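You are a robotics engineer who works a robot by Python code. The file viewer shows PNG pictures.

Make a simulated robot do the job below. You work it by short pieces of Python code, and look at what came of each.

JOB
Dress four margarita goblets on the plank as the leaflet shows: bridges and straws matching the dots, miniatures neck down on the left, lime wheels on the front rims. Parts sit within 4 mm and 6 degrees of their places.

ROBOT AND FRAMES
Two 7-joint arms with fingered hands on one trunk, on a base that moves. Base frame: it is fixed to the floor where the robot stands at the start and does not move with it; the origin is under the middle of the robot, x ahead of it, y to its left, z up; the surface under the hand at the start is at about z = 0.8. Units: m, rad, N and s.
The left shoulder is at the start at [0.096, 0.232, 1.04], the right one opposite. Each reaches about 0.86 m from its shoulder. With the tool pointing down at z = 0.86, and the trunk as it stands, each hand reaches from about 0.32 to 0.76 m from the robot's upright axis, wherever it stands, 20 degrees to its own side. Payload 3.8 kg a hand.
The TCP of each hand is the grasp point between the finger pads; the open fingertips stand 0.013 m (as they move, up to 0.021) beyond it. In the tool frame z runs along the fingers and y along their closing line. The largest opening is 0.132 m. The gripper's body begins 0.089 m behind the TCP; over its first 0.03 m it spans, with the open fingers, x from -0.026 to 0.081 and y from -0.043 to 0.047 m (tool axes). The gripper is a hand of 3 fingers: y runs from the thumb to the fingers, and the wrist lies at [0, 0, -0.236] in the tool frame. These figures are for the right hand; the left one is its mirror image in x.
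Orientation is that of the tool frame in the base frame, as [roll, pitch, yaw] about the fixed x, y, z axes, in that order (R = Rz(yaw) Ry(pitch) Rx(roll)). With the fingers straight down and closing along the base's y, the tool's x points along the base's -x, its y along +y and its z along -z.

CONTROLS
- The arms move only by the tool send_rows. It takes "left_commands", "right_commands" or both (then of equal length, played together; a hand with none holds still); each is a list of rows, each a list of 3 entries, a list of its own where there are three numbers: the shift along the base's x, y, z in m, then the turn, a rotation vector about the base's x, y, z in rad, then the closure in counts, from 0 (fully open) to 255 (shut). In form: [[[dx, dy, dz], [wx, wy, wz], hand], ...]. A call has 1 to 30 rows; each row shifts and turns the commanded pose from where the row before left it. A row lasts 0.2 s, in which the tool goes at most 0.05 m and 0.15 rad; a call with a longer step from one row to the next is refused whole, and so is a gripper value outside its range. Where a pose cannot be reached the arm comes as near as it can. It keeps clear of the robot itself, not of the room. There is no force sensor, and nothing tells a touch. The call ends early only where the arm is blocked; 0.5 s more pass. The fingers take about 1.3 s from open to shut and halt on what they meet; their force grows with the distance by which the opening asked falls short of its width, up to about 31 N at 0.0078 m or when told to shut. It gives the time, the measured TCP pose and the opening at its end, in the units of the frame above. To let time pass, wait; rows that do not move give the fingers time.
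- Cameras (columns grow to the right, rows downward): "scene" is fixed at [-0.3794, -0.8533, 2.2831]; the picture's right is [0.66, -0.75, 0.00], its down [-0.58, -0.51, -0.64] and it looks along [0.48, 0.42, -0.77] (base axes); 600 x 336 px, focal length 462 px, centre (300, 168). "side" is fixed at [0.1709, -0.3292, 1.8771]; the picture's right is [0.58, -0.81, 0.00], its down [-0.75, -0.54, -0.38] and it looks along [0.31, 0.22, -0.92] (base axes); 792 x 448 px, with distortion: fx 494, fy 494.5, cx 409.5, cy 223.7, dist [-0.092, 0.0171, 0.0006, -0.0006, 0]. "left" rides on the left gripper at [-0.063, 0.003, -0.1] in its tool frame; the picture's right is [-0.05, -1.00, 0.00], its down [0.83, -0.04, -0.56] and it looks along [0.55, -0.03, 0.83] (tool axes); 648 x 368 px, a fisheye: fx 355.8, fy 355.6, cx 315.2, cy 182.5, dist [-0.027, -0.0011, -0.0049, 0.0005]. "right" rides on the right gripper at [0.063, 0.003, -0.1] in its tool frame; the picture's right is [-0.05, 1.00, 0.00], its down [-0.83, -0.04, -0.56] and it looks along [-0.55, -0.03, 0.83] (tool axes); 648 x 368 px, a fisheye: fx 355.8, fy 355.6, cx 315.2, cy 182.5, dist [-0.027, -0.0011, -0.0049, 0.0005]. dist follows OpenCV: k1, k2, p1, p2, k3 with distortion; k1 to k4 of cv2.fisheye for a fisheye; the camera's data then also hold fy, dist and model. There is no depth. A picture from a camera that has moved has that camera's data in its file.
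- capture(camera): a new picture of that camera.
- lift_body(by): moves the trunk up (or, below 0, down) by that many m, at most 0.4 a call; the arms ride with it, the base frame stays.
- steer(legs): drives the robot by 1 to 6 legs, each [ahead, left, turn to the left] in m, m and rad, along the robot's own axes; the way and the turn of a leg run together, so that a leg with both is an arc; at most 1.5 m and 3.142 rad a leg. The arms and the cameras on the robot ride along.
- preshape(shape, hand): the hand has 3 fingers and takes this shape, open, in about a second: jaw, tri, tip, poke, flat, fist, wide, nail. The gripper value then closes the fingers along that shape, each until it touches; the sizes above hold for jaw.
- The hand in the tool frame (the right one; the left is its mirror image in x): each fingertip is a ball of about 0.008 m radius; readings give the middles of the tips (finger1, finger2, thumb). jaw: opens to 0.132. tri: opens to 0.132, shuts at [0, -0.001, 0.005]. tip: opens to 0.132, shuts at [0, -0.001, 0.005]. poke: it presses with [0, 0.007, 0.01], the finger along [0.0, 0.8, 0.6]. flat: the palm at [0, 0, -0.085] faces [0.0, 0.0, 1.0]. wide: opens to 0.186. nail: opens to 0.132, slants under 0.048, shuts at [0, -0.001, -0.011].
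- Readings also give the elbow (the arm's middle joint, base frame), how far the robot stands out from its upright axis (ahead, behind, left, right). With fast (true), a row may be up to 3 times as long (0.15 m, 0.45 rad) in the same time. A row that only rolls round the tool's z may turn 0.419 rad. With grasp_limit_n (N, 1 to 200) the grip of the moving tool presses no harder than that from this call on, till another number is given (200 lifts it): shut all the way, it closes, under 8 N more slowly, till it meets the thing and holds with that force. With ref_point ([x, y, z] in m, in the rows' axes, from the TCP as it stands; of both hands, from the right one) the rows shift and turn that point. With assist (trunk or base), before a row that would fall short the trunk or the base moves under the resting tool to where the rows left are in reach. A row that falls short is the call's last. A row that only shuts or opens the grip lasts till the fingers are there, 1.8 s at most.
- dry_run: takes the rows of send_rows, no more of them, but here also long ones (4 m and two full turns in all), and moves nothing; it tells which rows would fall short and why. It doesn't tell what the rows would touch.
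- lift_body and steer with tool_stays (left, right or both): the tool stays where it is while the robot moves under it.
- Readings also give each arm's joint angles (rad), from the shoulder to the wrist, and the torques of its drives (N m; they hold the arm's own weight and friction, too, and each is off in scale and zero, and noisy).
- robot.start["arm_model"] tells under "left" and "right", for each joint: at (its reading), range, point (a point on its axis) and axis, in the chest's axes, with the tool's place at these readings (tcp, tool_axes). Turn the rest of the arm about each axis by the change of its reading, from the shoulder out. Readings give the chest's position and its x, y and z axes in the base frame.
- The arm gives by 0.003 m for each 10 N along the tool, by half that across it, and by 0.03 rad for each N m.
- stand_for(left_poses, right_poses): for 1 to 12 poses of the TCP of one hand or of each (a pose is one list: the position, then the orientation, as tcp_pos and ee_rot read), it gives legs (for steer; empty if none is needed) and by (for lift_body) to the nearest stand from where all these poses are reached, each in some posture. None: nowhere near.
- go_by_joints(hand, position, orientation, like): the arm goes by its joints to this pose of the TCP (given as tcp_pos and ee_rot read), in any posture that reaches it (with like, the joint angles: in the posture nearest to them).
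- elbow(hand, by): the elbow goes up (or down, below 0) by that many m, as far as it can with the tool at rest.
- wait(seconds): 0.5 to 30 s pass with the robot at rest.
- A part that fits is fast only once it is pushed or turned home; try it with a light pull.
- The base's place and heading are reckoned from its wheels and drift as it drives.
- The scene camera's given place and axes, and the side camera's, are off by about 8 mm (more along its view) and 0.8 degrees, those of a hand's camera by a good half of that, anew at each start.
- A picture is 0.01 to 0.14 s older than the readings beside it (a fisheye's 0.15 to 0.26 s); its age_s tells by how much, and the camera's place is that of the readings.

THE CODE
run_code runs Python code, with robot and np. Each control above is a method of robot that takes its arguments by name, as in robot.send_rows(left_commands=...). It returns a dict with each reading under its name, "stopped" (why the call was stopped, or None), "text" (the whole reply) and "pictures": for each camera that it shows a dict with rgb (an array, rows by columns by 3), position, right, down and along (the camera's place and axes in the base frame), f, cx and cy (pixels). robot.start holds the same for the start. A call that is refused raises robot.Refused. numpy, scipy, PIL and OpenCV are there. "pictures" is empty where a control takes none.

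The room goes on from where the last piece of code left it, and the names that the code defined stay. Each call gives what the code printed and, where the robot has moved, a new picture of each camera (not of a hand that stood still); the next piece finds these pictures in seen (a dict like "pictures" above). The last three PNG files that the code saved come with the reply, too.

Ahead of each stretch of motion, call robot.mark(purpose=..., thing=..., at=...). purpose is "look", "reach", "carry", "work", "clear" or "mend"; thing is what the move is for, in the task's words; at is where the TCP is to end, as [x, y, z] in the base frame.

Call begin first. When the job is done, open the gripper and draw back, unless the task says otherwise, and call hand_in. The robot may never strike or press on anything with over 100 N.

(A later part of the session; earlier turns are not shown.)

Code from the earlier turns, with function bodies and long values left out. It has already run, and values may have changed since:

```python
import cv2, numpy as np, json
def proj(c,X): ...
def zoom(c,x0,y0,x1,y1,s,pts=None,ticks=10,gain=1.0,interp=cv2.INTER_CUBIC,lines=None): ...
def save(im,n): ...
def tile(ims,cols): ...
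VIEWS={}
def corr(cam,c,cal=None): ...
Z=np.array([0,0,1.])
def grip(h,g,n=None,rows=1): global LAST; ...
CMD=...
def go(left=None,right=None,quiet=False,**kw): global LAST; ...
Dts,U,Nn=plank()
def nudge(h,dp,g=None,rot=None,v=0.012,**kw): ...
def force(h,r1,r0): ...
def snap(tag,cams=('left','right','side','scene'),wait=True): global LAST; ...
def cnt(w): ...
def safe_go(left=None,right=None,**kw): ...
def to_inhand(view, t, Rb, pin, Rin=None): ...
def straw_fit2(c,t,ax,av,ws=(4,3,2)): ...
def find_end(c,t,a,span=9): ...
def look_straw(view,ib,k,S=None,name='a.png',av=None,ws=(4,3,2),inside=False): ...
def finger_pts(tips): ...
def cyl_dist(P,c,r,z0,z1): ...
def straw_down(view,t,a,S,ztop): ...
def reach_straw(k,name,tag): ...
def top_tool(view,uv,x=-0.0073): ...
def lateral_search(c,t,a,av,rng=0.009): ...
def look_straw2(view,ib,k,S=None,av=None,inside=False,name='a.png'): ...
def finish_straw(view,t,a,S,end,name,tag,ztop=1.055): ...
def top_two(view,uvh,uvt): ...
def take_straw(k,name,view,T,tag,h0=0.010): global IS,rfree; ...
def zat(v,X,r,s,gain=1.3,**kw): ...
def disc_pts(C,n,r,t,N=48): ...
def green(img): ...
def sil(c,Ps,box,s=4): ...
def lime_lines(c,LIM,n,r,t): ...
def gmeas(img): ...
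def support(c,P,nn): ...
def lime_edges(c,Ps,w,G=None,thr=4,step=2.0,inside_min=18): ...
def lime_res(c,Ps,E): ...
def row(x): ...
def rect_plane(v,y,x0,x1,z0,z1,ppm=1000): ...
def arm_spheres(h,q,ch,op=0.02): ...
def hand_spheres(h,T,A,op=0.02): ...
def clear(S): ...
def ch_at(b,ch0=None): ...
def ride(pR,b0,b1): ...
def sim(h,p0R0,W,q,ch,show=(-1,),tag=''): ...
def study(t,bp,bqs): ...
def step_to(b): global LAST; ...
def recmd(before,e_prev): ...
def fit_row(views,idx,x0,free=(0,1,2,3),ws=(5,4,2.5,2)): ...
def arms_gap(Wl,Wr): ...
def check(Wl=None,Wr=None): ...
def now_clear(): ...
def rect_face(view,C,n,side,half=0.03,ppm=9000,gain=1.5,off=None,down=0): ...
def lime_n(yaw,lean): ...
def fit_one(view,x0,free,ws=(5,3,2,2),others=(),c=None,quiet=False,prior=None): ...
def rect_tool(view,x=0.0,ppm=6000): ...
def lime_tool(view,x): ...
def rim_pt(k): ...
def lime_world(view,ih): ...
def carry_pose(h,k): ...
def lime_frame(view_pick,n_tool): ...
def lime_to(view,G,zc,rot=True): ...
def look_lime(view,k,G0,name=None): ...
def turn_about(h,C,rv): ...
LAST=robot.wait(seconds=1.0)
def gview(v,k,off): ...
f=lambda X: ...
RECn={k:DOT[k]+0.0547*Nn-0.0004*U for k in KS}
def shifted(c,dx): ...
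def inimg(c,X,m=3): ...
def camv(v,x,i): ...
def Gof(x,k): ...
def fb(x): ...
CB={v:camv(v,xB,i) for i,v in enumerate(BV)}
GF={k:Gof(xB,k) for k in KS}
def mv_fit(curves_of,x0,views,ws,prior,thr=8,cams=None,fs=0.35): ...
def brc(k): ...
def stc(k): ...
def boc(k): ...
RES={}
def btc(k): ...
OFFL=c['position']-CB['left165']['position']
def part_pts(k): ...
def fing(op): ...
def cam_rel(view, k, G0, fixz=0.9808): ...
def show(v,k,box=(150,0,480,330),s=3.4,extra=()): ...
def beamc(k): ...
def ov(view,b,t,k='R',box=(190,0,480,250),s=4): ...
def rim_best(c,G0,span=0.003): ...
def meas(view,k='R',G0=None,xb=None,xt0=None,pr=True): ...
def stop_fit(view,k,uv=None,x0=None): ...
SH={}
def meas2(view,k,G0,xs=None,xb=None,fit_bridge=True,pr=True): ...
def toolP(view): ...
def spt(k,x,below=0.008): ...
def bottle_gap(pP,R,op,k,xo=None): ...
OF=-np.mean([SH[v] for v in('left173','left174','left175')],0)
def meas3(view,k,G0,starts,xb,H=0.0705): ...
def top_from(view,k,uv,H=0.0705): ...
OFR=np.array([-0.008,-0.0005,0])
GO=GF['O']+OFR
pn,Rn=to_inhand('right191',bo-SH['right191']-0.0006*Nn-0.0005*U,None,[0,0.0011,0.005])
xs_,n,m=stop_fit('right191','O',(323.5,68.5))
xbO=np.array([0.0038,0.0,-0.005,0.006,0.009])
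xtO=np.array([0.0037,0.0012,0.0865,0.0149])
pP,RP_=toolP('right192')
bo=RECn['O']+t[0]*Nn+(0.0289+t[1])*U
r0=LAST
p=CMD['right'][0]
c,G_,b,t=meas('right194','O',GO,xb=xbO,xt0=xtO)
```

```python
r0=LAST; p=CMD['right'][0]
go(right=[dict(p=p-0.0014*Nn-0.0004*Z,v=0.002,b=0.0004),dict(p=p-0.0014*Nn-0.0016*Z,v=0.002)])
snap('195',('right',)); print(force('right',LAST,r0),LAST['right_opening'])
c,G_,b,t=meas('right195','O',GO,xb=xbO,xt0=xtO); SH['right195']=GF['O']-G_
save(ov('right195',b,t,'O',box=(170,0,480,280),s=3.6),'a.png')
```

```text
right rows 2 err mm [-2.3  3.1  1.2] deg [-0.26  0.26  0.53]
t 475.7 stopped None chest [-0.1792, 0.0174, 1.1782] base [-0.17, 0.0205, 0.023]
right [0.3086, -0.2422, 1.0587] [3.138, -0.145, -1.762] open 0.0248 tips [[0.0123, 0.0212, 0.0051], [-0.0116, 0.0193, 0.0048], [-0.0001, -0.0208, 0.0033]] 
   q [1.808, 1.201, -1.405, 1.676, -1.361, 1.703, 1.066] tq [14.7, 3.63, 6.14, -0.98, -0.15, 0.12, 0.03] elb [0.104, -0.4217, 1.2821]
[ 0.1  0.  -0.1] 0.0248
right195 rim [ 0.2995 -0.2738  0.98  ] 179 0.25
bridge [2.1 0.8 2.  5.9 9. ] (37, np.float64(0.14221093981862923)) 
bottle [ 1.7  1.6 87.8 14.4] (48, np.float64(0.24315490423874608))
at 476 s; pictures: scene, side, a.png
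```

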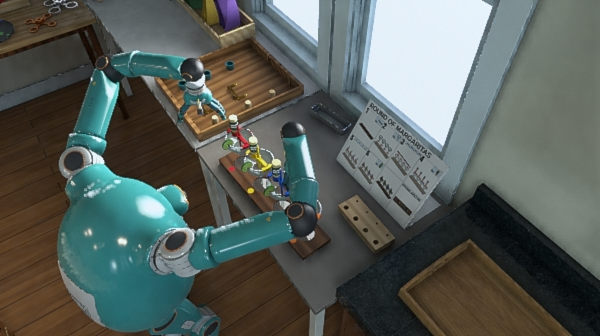

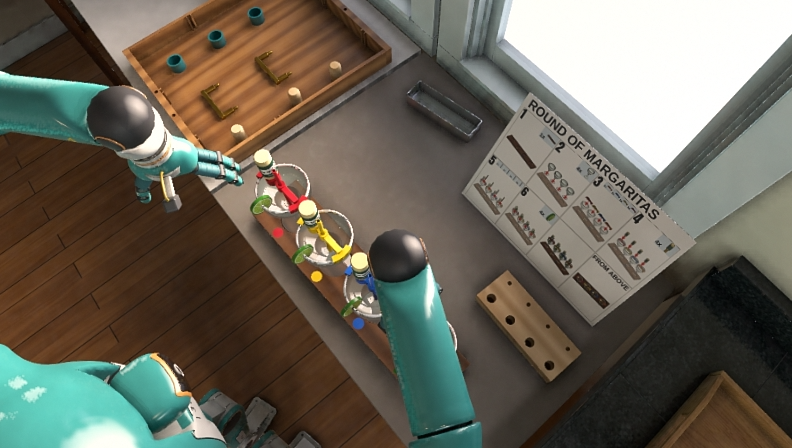

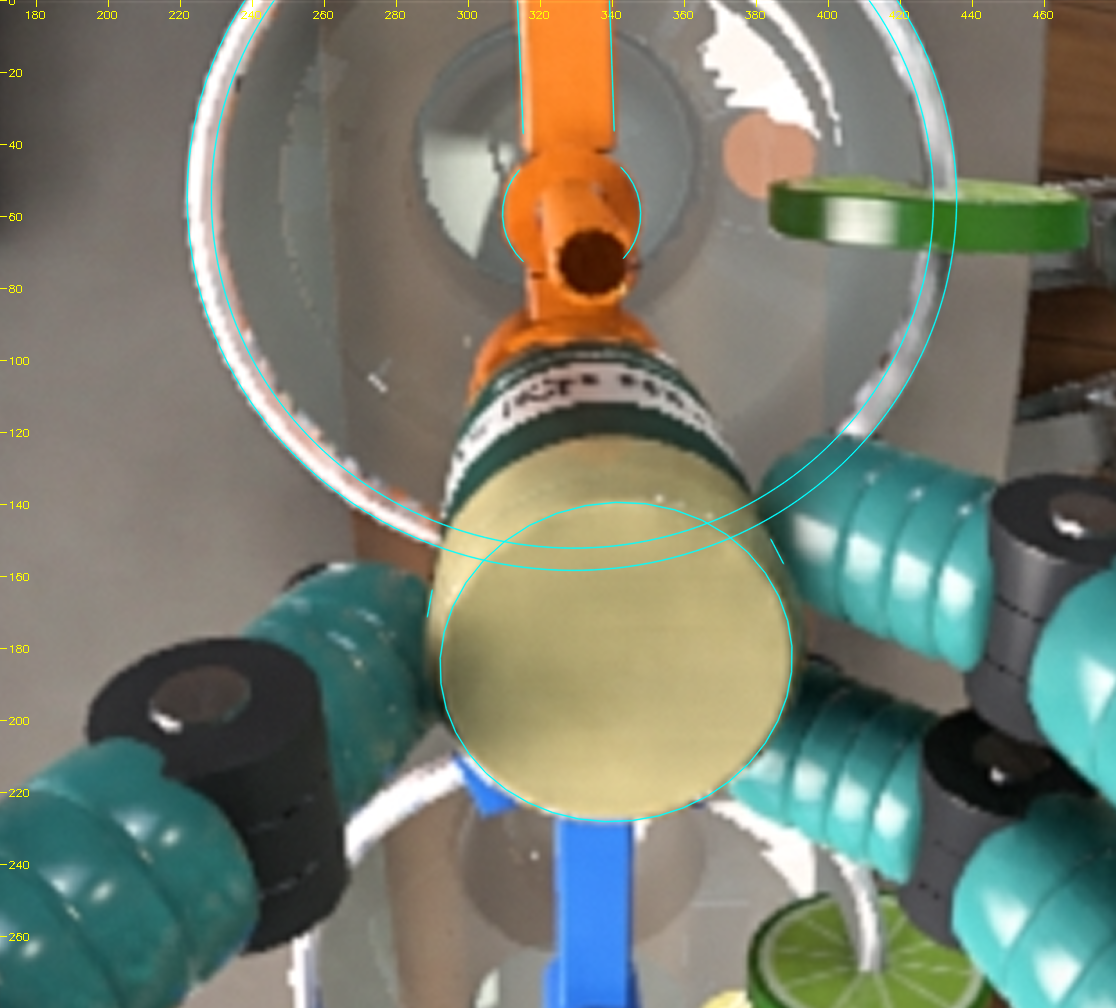

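```python
r0=LAST
nudge('right',-0.0008*Nn-0.0003*U-0.0007*Z,v=0.002,quiet=True)
robot.mark(purpose='clear',thing='orange miniature',at=list(np.array(LAST['right_tcp_pos'])+0.05*Z))
snap('196g',('right',)); print(force('right',LAST,r0))
c,G_,b,t=meas('right196g','O',GO,xb=xbO,xt0=xtO)
assert np.abs(force('right',LAST,r0)).max()<3
grip('right',cnt(0.044)); snap('196',('right',))
c,G_,b,t=meas('right196','O',GO,xb=xbO,xt0=xtO); SH['right196']=GF['O']-G_
save(ov('right196',b,t,'O',box=(170,0,480,280),s=3.6),'a.png')
```

```text
right rows 1 err mm [-1.8  3.   2. ] deg [-0.28  0.15  0.55]
[-0.1  0.1  0.5]
right196g rim [ 0.2995 -0.2734  0.9806] 170 0.26
bridge [1.5 0.5 8.6 5.9 9. ] (39, np.float64(0.12243323038852291)) 
bottle [ 1.2  0.6 88.2 14.3] (50, np.float64(0.2503617772899619))
t 478.6 stopped None chest [-0.1794, 0.0175, 1.1784] base [-0.17, 0.0205, 0.023]
right [0.3083, -0.2426, 1.0589] [3.138, -0.145, -1.762] open 0.042 tips [[0.0117, 0.0305, 0.0055], [-0.0121, 0.0292, 0.0044], [0.0002, -0.0309, 0.0038]] 
   q [1.827, 1.204, -1.433, 1.681, -1.351, 1.688, 1.063] tq [14.62, 3.25, 5.91, -1.24, -0.09, 0.16, 0.0] elb [0.1028, -0.4215, 1.2854]
right196 rim [ 0.2996 -0.2734  0.9806] 192 0.33
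bridge [1.4 0.4 9.  5.9 9. ] (39, np.float64(0.11873725094708477)) 
bottle [ 1.5  1.9 82.9 15.4] (40, np.float64(0.20431000895295756))
at 479 s; pictures: scene, right, side, a.png
```

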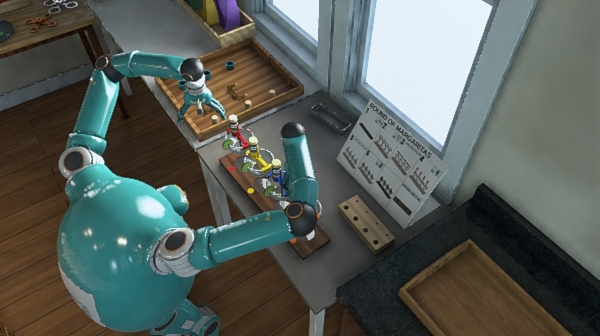

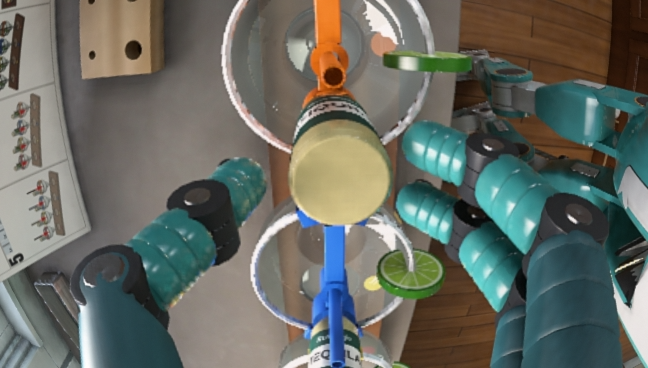

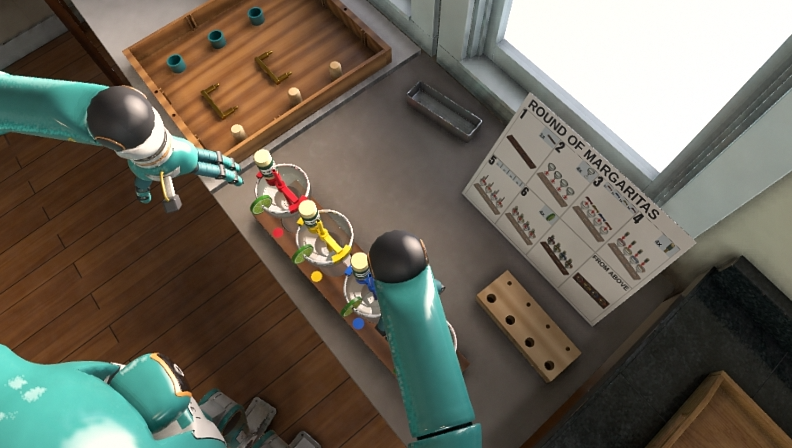

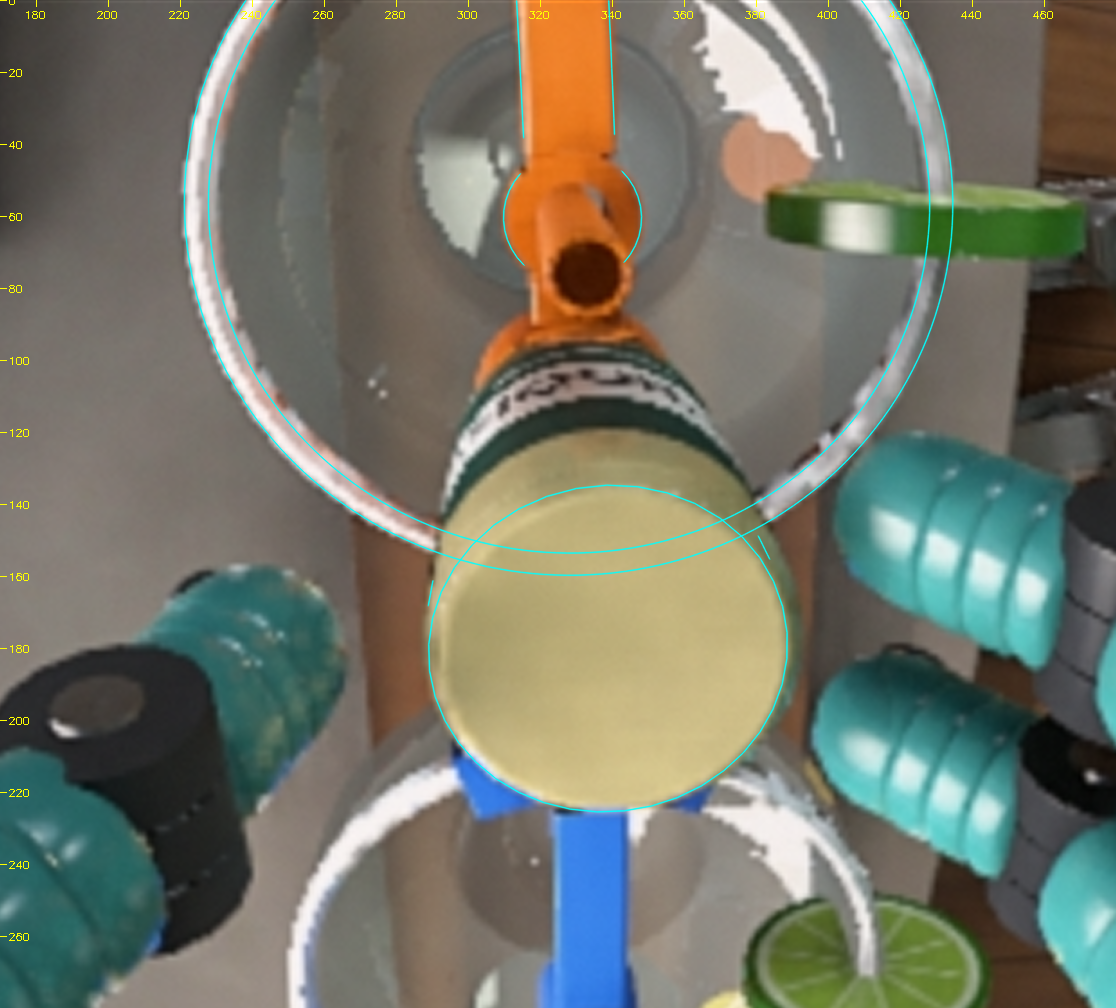

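```python
p=CMD['right'][0]; pk=np.array([0.215,-0.27,1.18])
robot.mark(purpose='clear',thing='dressed goblets',at=list(pk))
Wr=[dict(p=p+0.055*Z,v=0.018,b=0.015),dict(p=pk,g=0,v=0.035)]
check(None,Wr); safe_go(right=Wr); snap('197')
now_clear()
save(zoom(corr(*VIEWS['right197']),100,0,560,368,3,ticks=20),'a.png')
save(zoom(VIEWS['side197'][1],220,130,490,420,5,ticks=20),'b.png')
```

```text
right 8 err 0.0001 q [ 2.03  1.44 -1.32  1.88 -1.13  1.92  1.14] elb [ 0.04 -0.46  1.33] q2max 1.44 q4 1.63..1.88 q6max 1.92 {'bot': (-0.007, 0), 'straw': (0.015, 0), 'gob': (0.07, 0), 'leaf': (0.368, 0)}
gap between arms (np.float64(0.25), 0)
every row is in reach
right fingertips at the last pose, as now bent (base frame): [[0.181, -0.274, 1.177], [0.186, -0.25, 1.174], [0.243, -0.274, 1.177]]
right rows 8 err mm [ 0.   4.8 -1.7] deg [-0.2   0.01 -0.  ]
t 481.2 stopped None chest [-0.1794, 0.0175, 1.1784] base [-0.17, 0.0205, 0.023]
right [0.215, -0.2652, 1.1783] [-3.141, -0.143, -1.772] open 0.1197 tips [[0.0121, 0.0701, 0.0058], [-0.0115, 0.0693, 0.006], [-0.0001, -0.071, 0.0046]] 
   q [2.012, 1.428, -1.292, 1.881, -1.129, 1.932, 1.161] tq [11.37, 0.48, 5.25, -2.17, 0.02, 0.24, 0.03] elb [0.037, -0.4554, 1.3314]
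left {'bot': 0.13, 'straw': 0.146, 'gob': 0.184, 'leaf': 0.573} elb [0.1096, 0.3915, 1.3483]
right {'bot': 0.117, 'straw': 0.132, 'gob': 0.187, 'leaf': 0.5} elb [0.0397, -0.455, 1.3346]
at 482 s; pictures: scene, right, side, a.png, b.png
```

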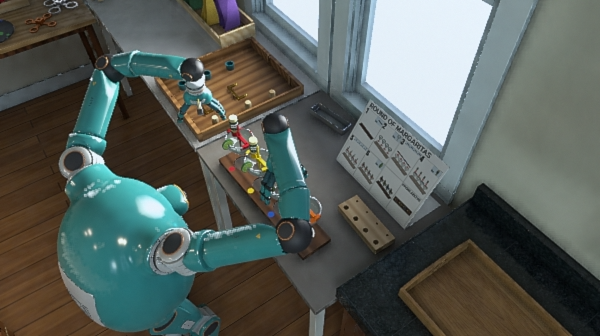

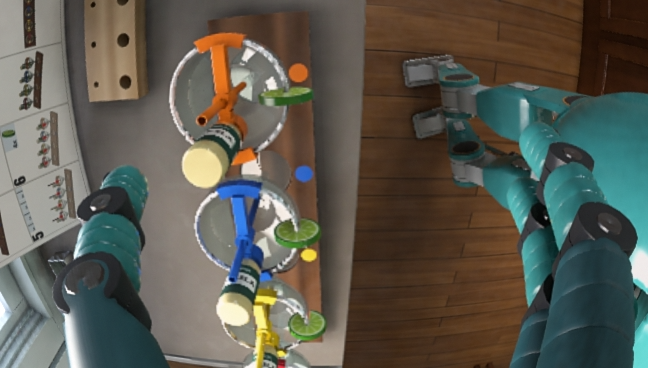

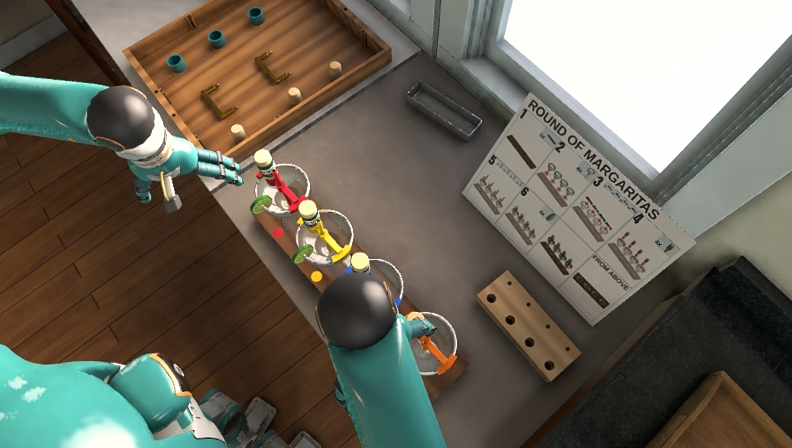

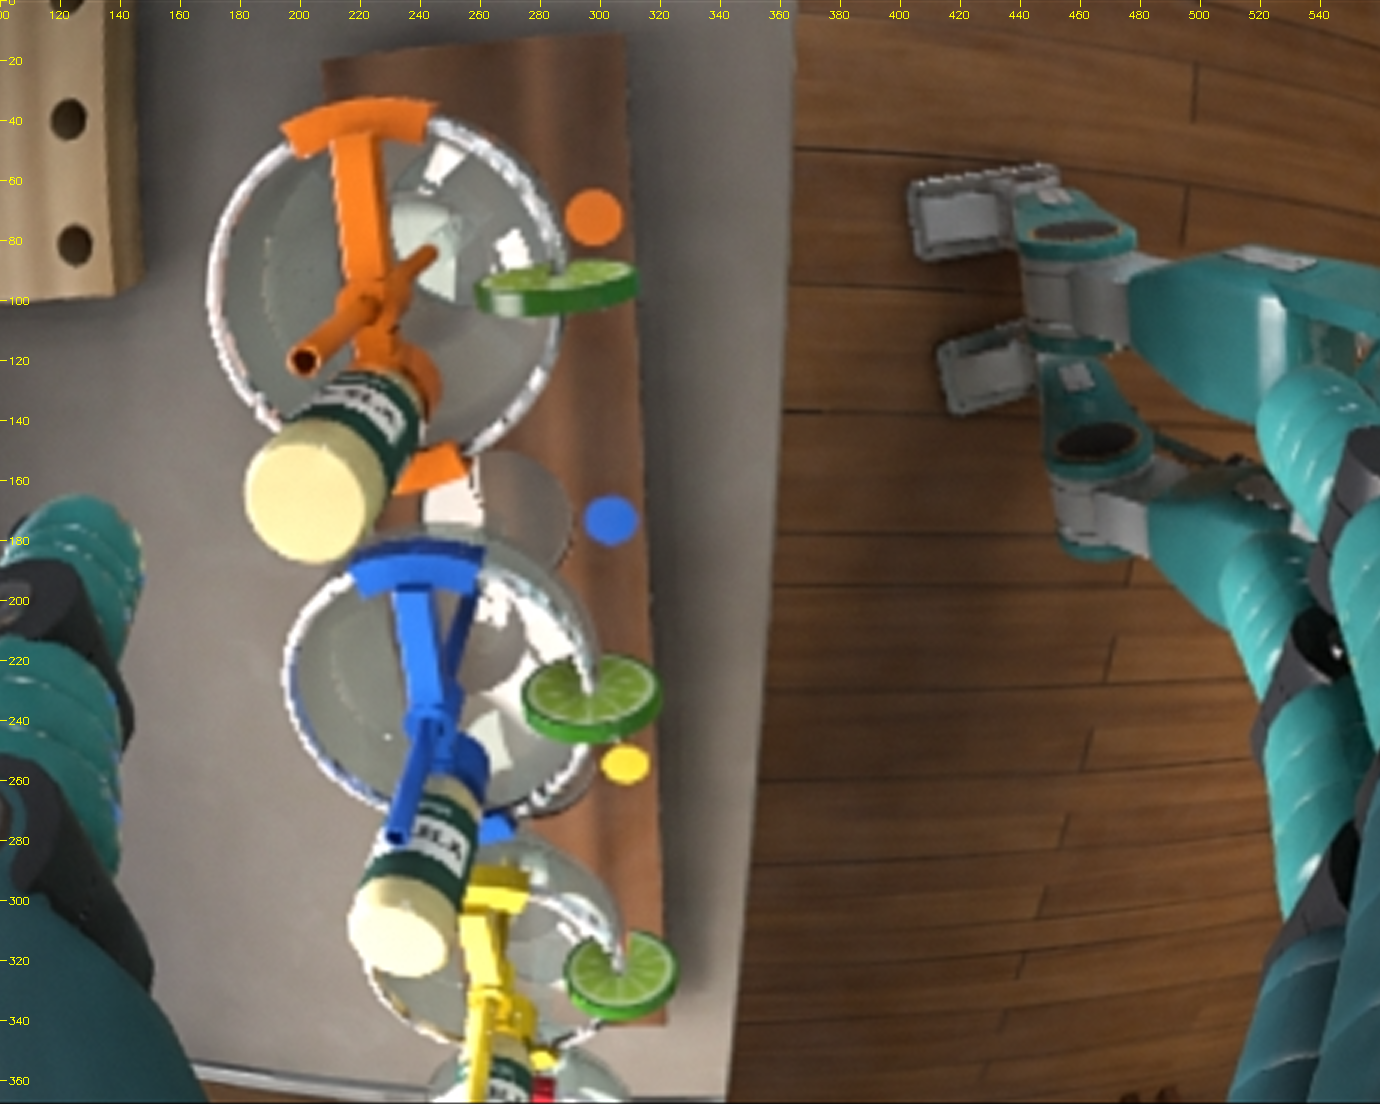

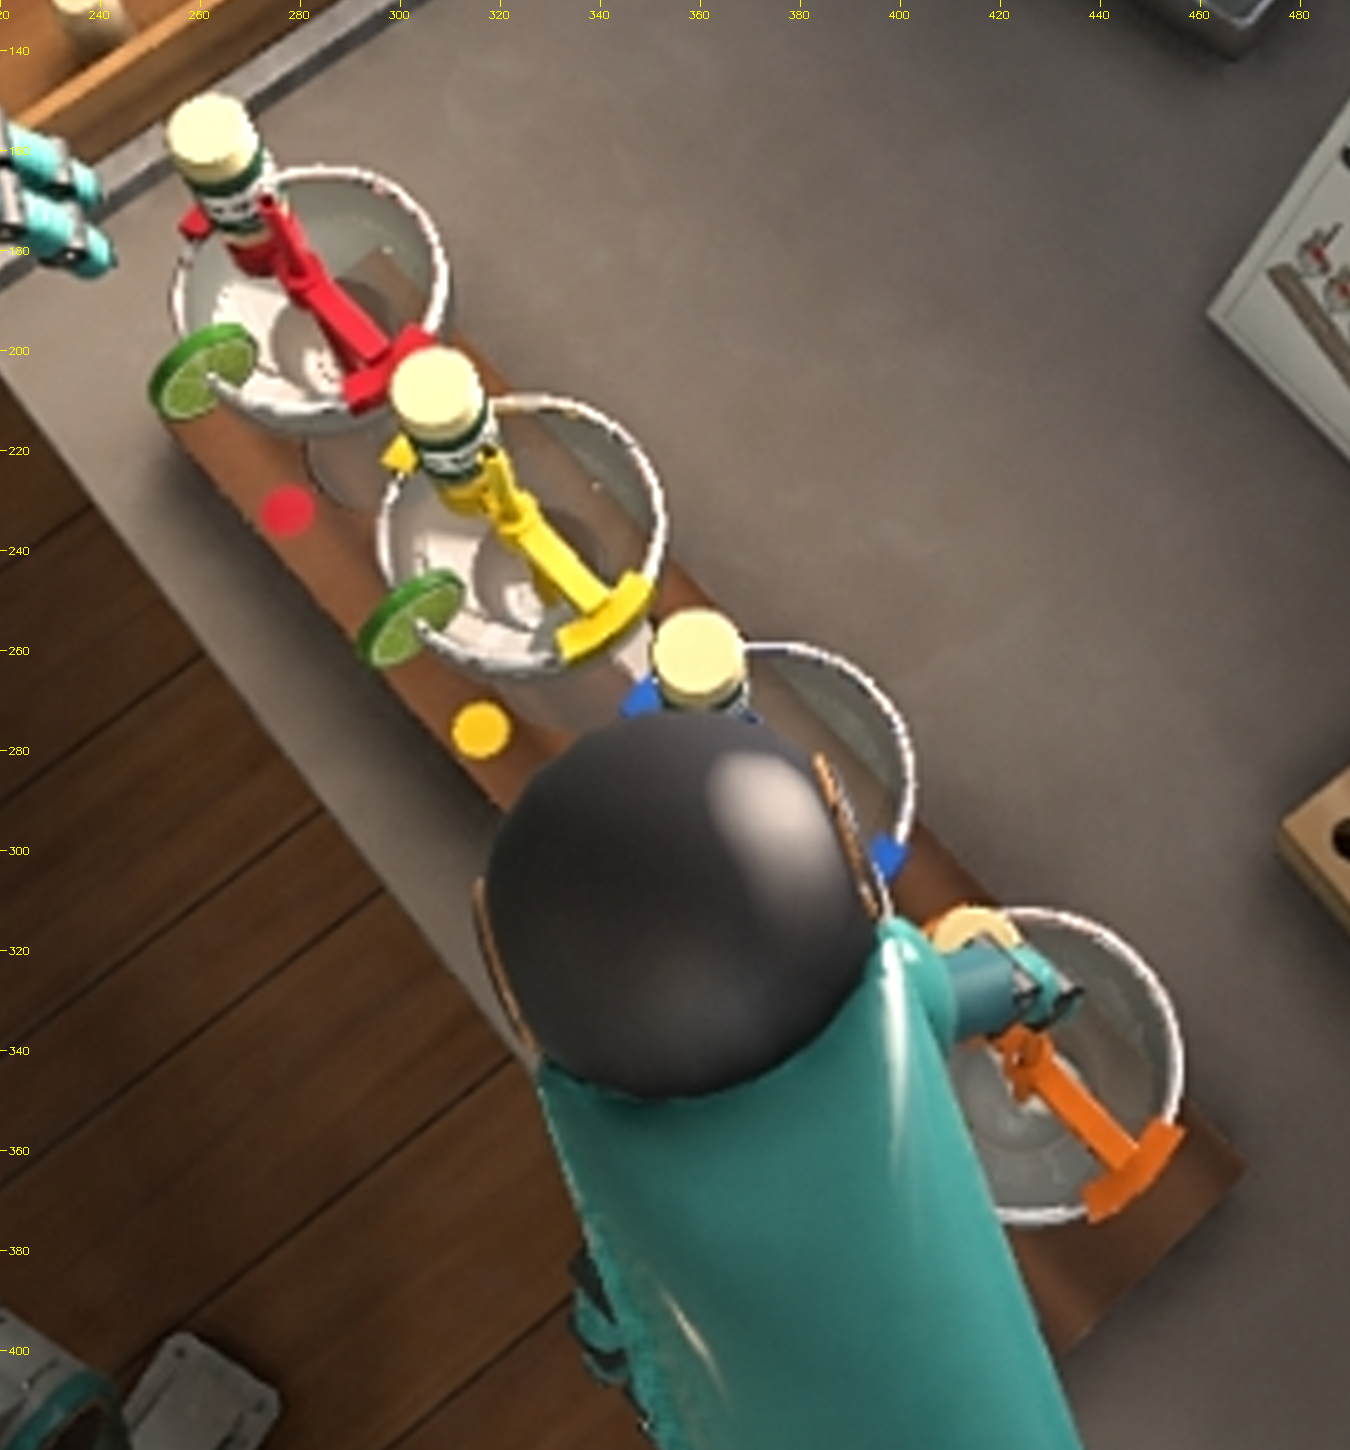

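```python
RES['O']=(RES['O'][0],np.array([0.0014,0.0004,0.009]),np.array([0.002,0,0.002,0,0.0705]),RES['O'][3])
RES['R']=(RES['R'][0],np.array([0.0012,0.001,0.015]),np.array([0.0016,-0.0003,0.0025,0.0002,0.0705]),RES['R'][3])
ims=[]
for v,k,of,box,extra in(('right197','O',OFR,(150,20,330,200),['right196']),('right197','B',OFR,(170,160,350,340),[]),('left197','R',OFFL,(90,0,270,190),['left175']),('left190','Y',OF,(200,0,420,210),['left188'][:0])):
    print('==',k)
    xs_,xb_=meas3(v,k,GF[k]+of,[RES[k][2]],RES[k][1])
    f2=lambda c,x:btc(k)(c,np.r_[x,0.0865,0.0147])
    r_=max([mv_fit(f2,np.array([a_,u_]),[v],(4,2,1.5),np.array([0.01,0.01]),thr=5) for a_ in(-0.002,0.0015) for u_ in(-0.001,0.001)],key=lambda s:s[1]-30*s[2]); print('bottle top',np.round(1000*r_[0],1),r_[1:])
    c=CB[v]; ims.append(show(v,k,box=box,s=4.2,extra=[proj(c,q[0]) for q in f2(c,r_[0])]))
    if extra:
        f4=lambda c,x:stc(k)(c,np.r_[x,0.0705]); s=mv_fit(f4,xs_[:4],[v]+extra,(3,2,1.5),np.array([0.01]*4)); print('two views: straw',np.round(1000*s[0],1),s[1:])
        r_=mv_fit(f2,r_[0],[v]+extra,(4,2,1.5),np.array([0.01,0.01]),thr=5); print('two views: bottle',np.round(1000*r_[0],1),r_[1:])
save(tile(ims,2),'a.png'); print(LAST['left_opening'],LAST['right_opening'])
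```

```text
== O
right197 rim [ 0.2997 -0.2734  0.9814] 249 0.28
straw [1.4 0.  3.3 0.8] (70, np.float64(0.13617494074910258)) 
bridge [ 2.1  1.3 -6.4] (57, np.float64(0.3097131329852809))
bottle top [1.1 0.6] (44, np.float64(0.13952493400177957))
two views: straw [1.7 0.1 3.2 0.7] (108, np.float64(0.18272697755094983))
two views: bottle [1.1 0.5] (78, np.float64(0.22958463984105895))
== B
right197 rim [ 0.3298 -0.1356  0.9837] 239 0.49
straw [-0.8  2.  -0.1  2.4] (62, np.float64(0.25870766830298625)) 
bridge [ -2.    0.1 -17.5] (62, np.float64(0.30922572630309836))
bottle top [-0.4 -3.6] (45, np.float64(0.3105558367064566))
== R
left197 rim [0.3862 0.1341 0.9811] 186 0.36
straw [-0.  -0.9  3.  -0.5] (73, np.float64(0.27567865467466757)) 
bridge [ 1.5  1.2 13.5] (60, np.float64(0.357957814289388))
bottle top [0.7 1.3] (49, np.float64(0.1612088059174457))
two views: straw [ 1.6 -0.3  2.5 -0.2] (131, np.float64(0.2790377561171733))
two views: bottle [1.4 1.3] (83, np.float64(0.387952609618103))
== Y
left190 rim [ 0.3537 -0.0006  0.9812] 183 0.36
straw [-1.5  1.5 -2.1 -0.3] (63, np.float64(0.35875035317582665)) 
bridge [-1.4  1.6  7.8] (41, np.float64(0.32308575983157495))
bottle top [-2.1 -0.6] (33, np.float64(0.38562369472877156))
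0.1318 0.131
at 482 s; pictures: a.png
```

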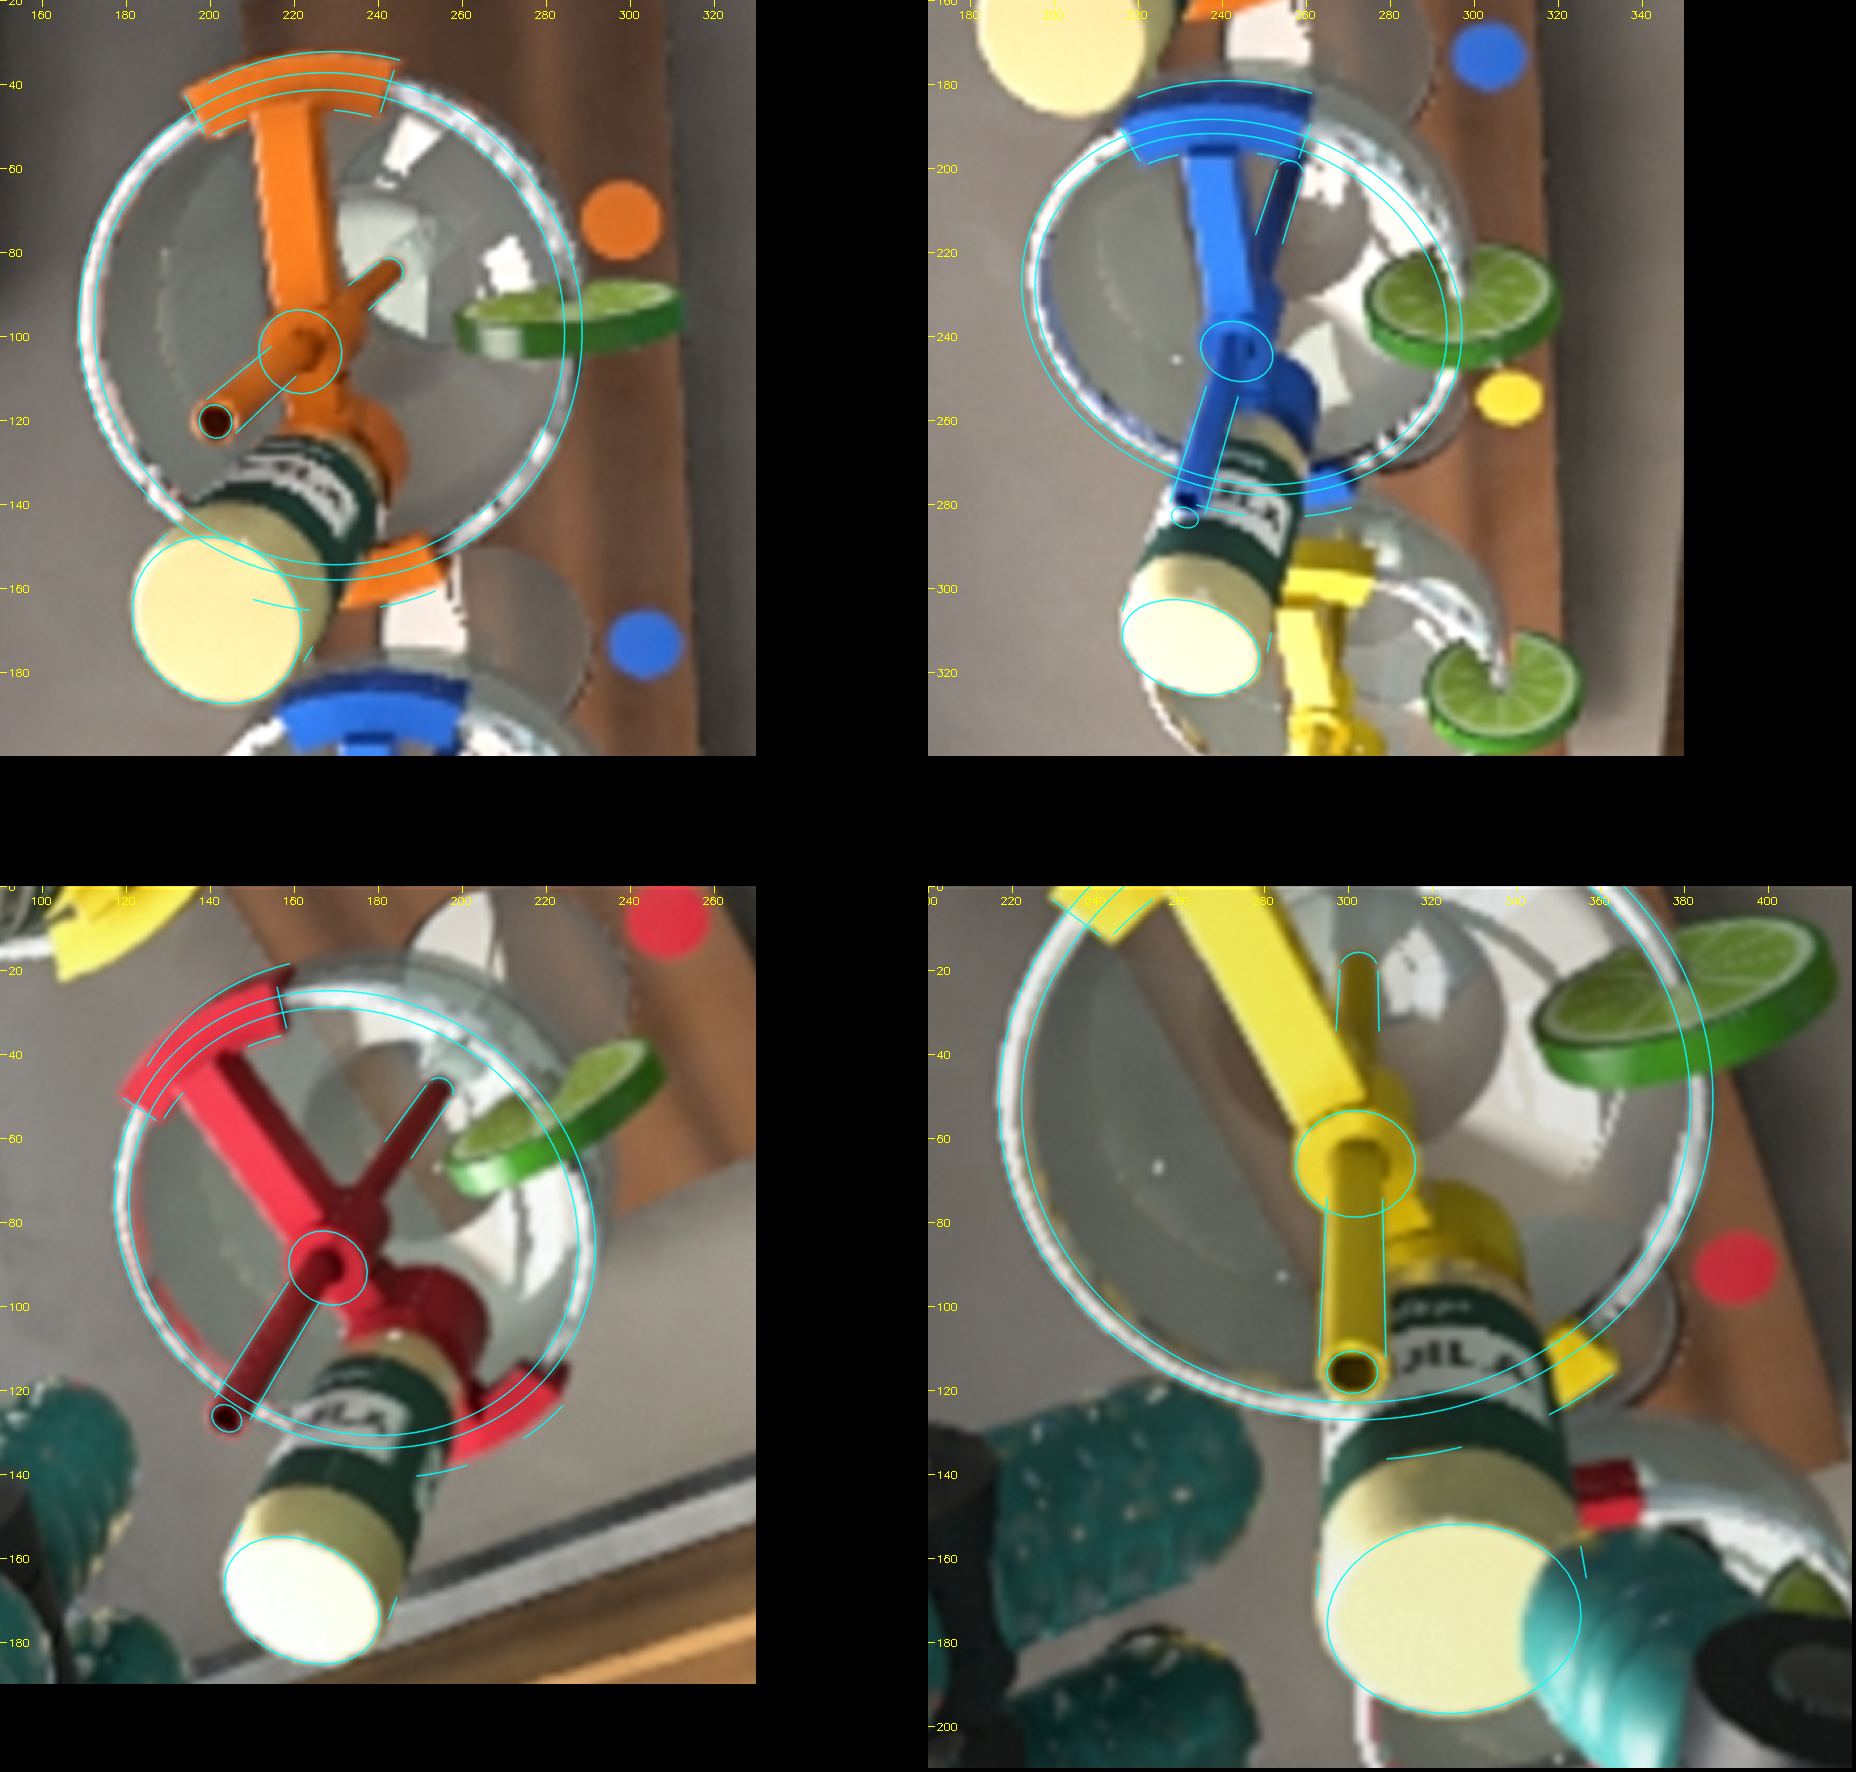

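```python
vs=['right191','right192','right196','right197']
for v in vs:
    c=corr(*VIEWS[v]); Gx,n,m=rim_best(c,GO); CB[v]=shifted(c,GF['O']-Gx)
f2=lambda c,x:btc('B')(c,np.r_[x,0.0865,0.0147]); f4=lambda c,x:stc('B')(c,np.r_[x,0.0705])
for V_ in(['right191'],['right197'],['right191','right197']):
    r_=mv_fit(f2,np.array([0.0015,0.0]),V_,(4,2,1.5),np.array([0.01,0.01]),thr=5)
    b=mv_fit(brc('B'),np.array([0.0006,0.0013,-0.005]),V_,(3,2,1.5),np.array([0.01,0.01,0.1]))
    s=mv_fit(f4,np.array([0.0004,0.0,-0.0005,-0.001]),V_,(3,2,1.5),np.array([0.01]*4))
    print(V_,'bottle',np.round(1000*r_[0],1),r_[1],'bridge',np.round(1000*b[0],1),b[1],'straw',np.round(1000*s[0],1),s[1])
print('orange straw top',np.round(1000*stop_fit('right196','O',(333,75))[0],1))
# same fixed camera, before and after the mending: the blue set was not touched
a0=VIEWS['side166'][1] if 'side166' in VIEWS else None
print([v for v in VIEWS if v.startswith('side')][-8:])
old=[v for v in VIEWS if v.startswith('side')]
save(tile([zoom(VIEWS[v][1],330,240,420,320,8,ticks=10) for v in(old[-5],'side190')],2),'a.png')
RES['B']=(RES['B'][0],b[0],np.r_[s[0],0.0705],RES['B'][3]); c=CB['right197']
save(show('right197','B',box=(170,160,350,340),s=5,extra=[proj(c,q[0]) for q in f2(c,r_[0])]),'b.png')
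```

```text
['right191'] bottle [ 3.4 -0.3] 30 bridge [ 1.   2.  -5.7] 64 straw [ 1.5  0.9  3.2 -2.2] 48
['right197'] bottle [3.2 0.2] 45 bridge [  1.3   2.6 -15.7] 63 straw [ 1.2  1.  -0.2 -2.3] 67
['right191', 'right197'] bottle [ 3.3 -0.1] 72 bridge [  1.2   2.4 -10.4] 127 straw [ 1.6  1.1 -0.2 -2.3] 104
orange straw top [ 2.1 -0.1  0. ]
['side160', 'side164', 'side165', 'side166', 'side187', 'side190', 'side191', 'side197']
at 482 s; pictures: a.png, b.png
```

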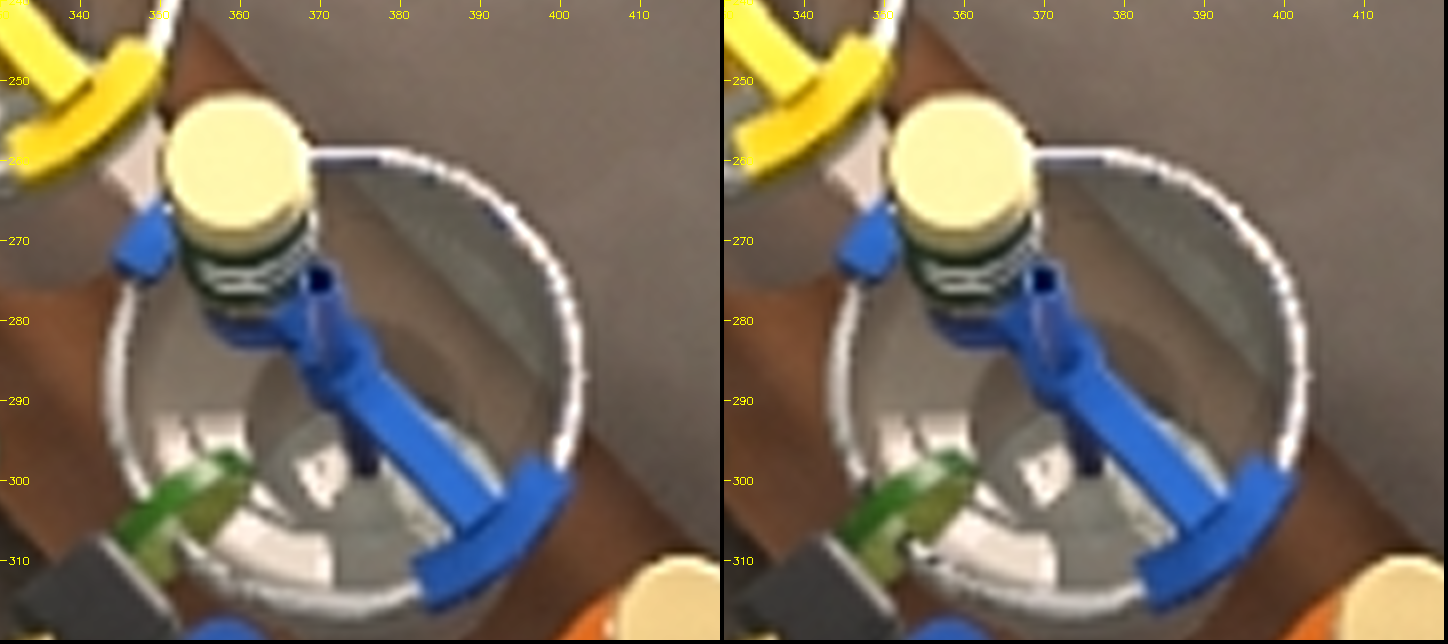

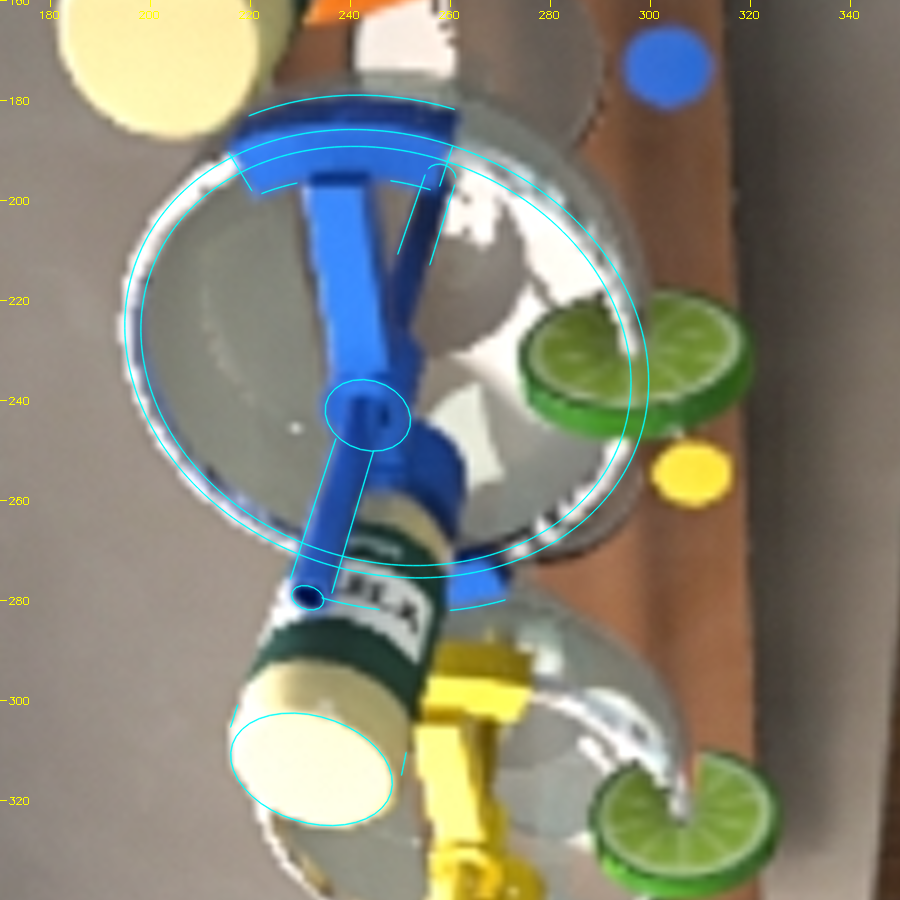

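Request:
hand_in()

```text
Handed in.
```

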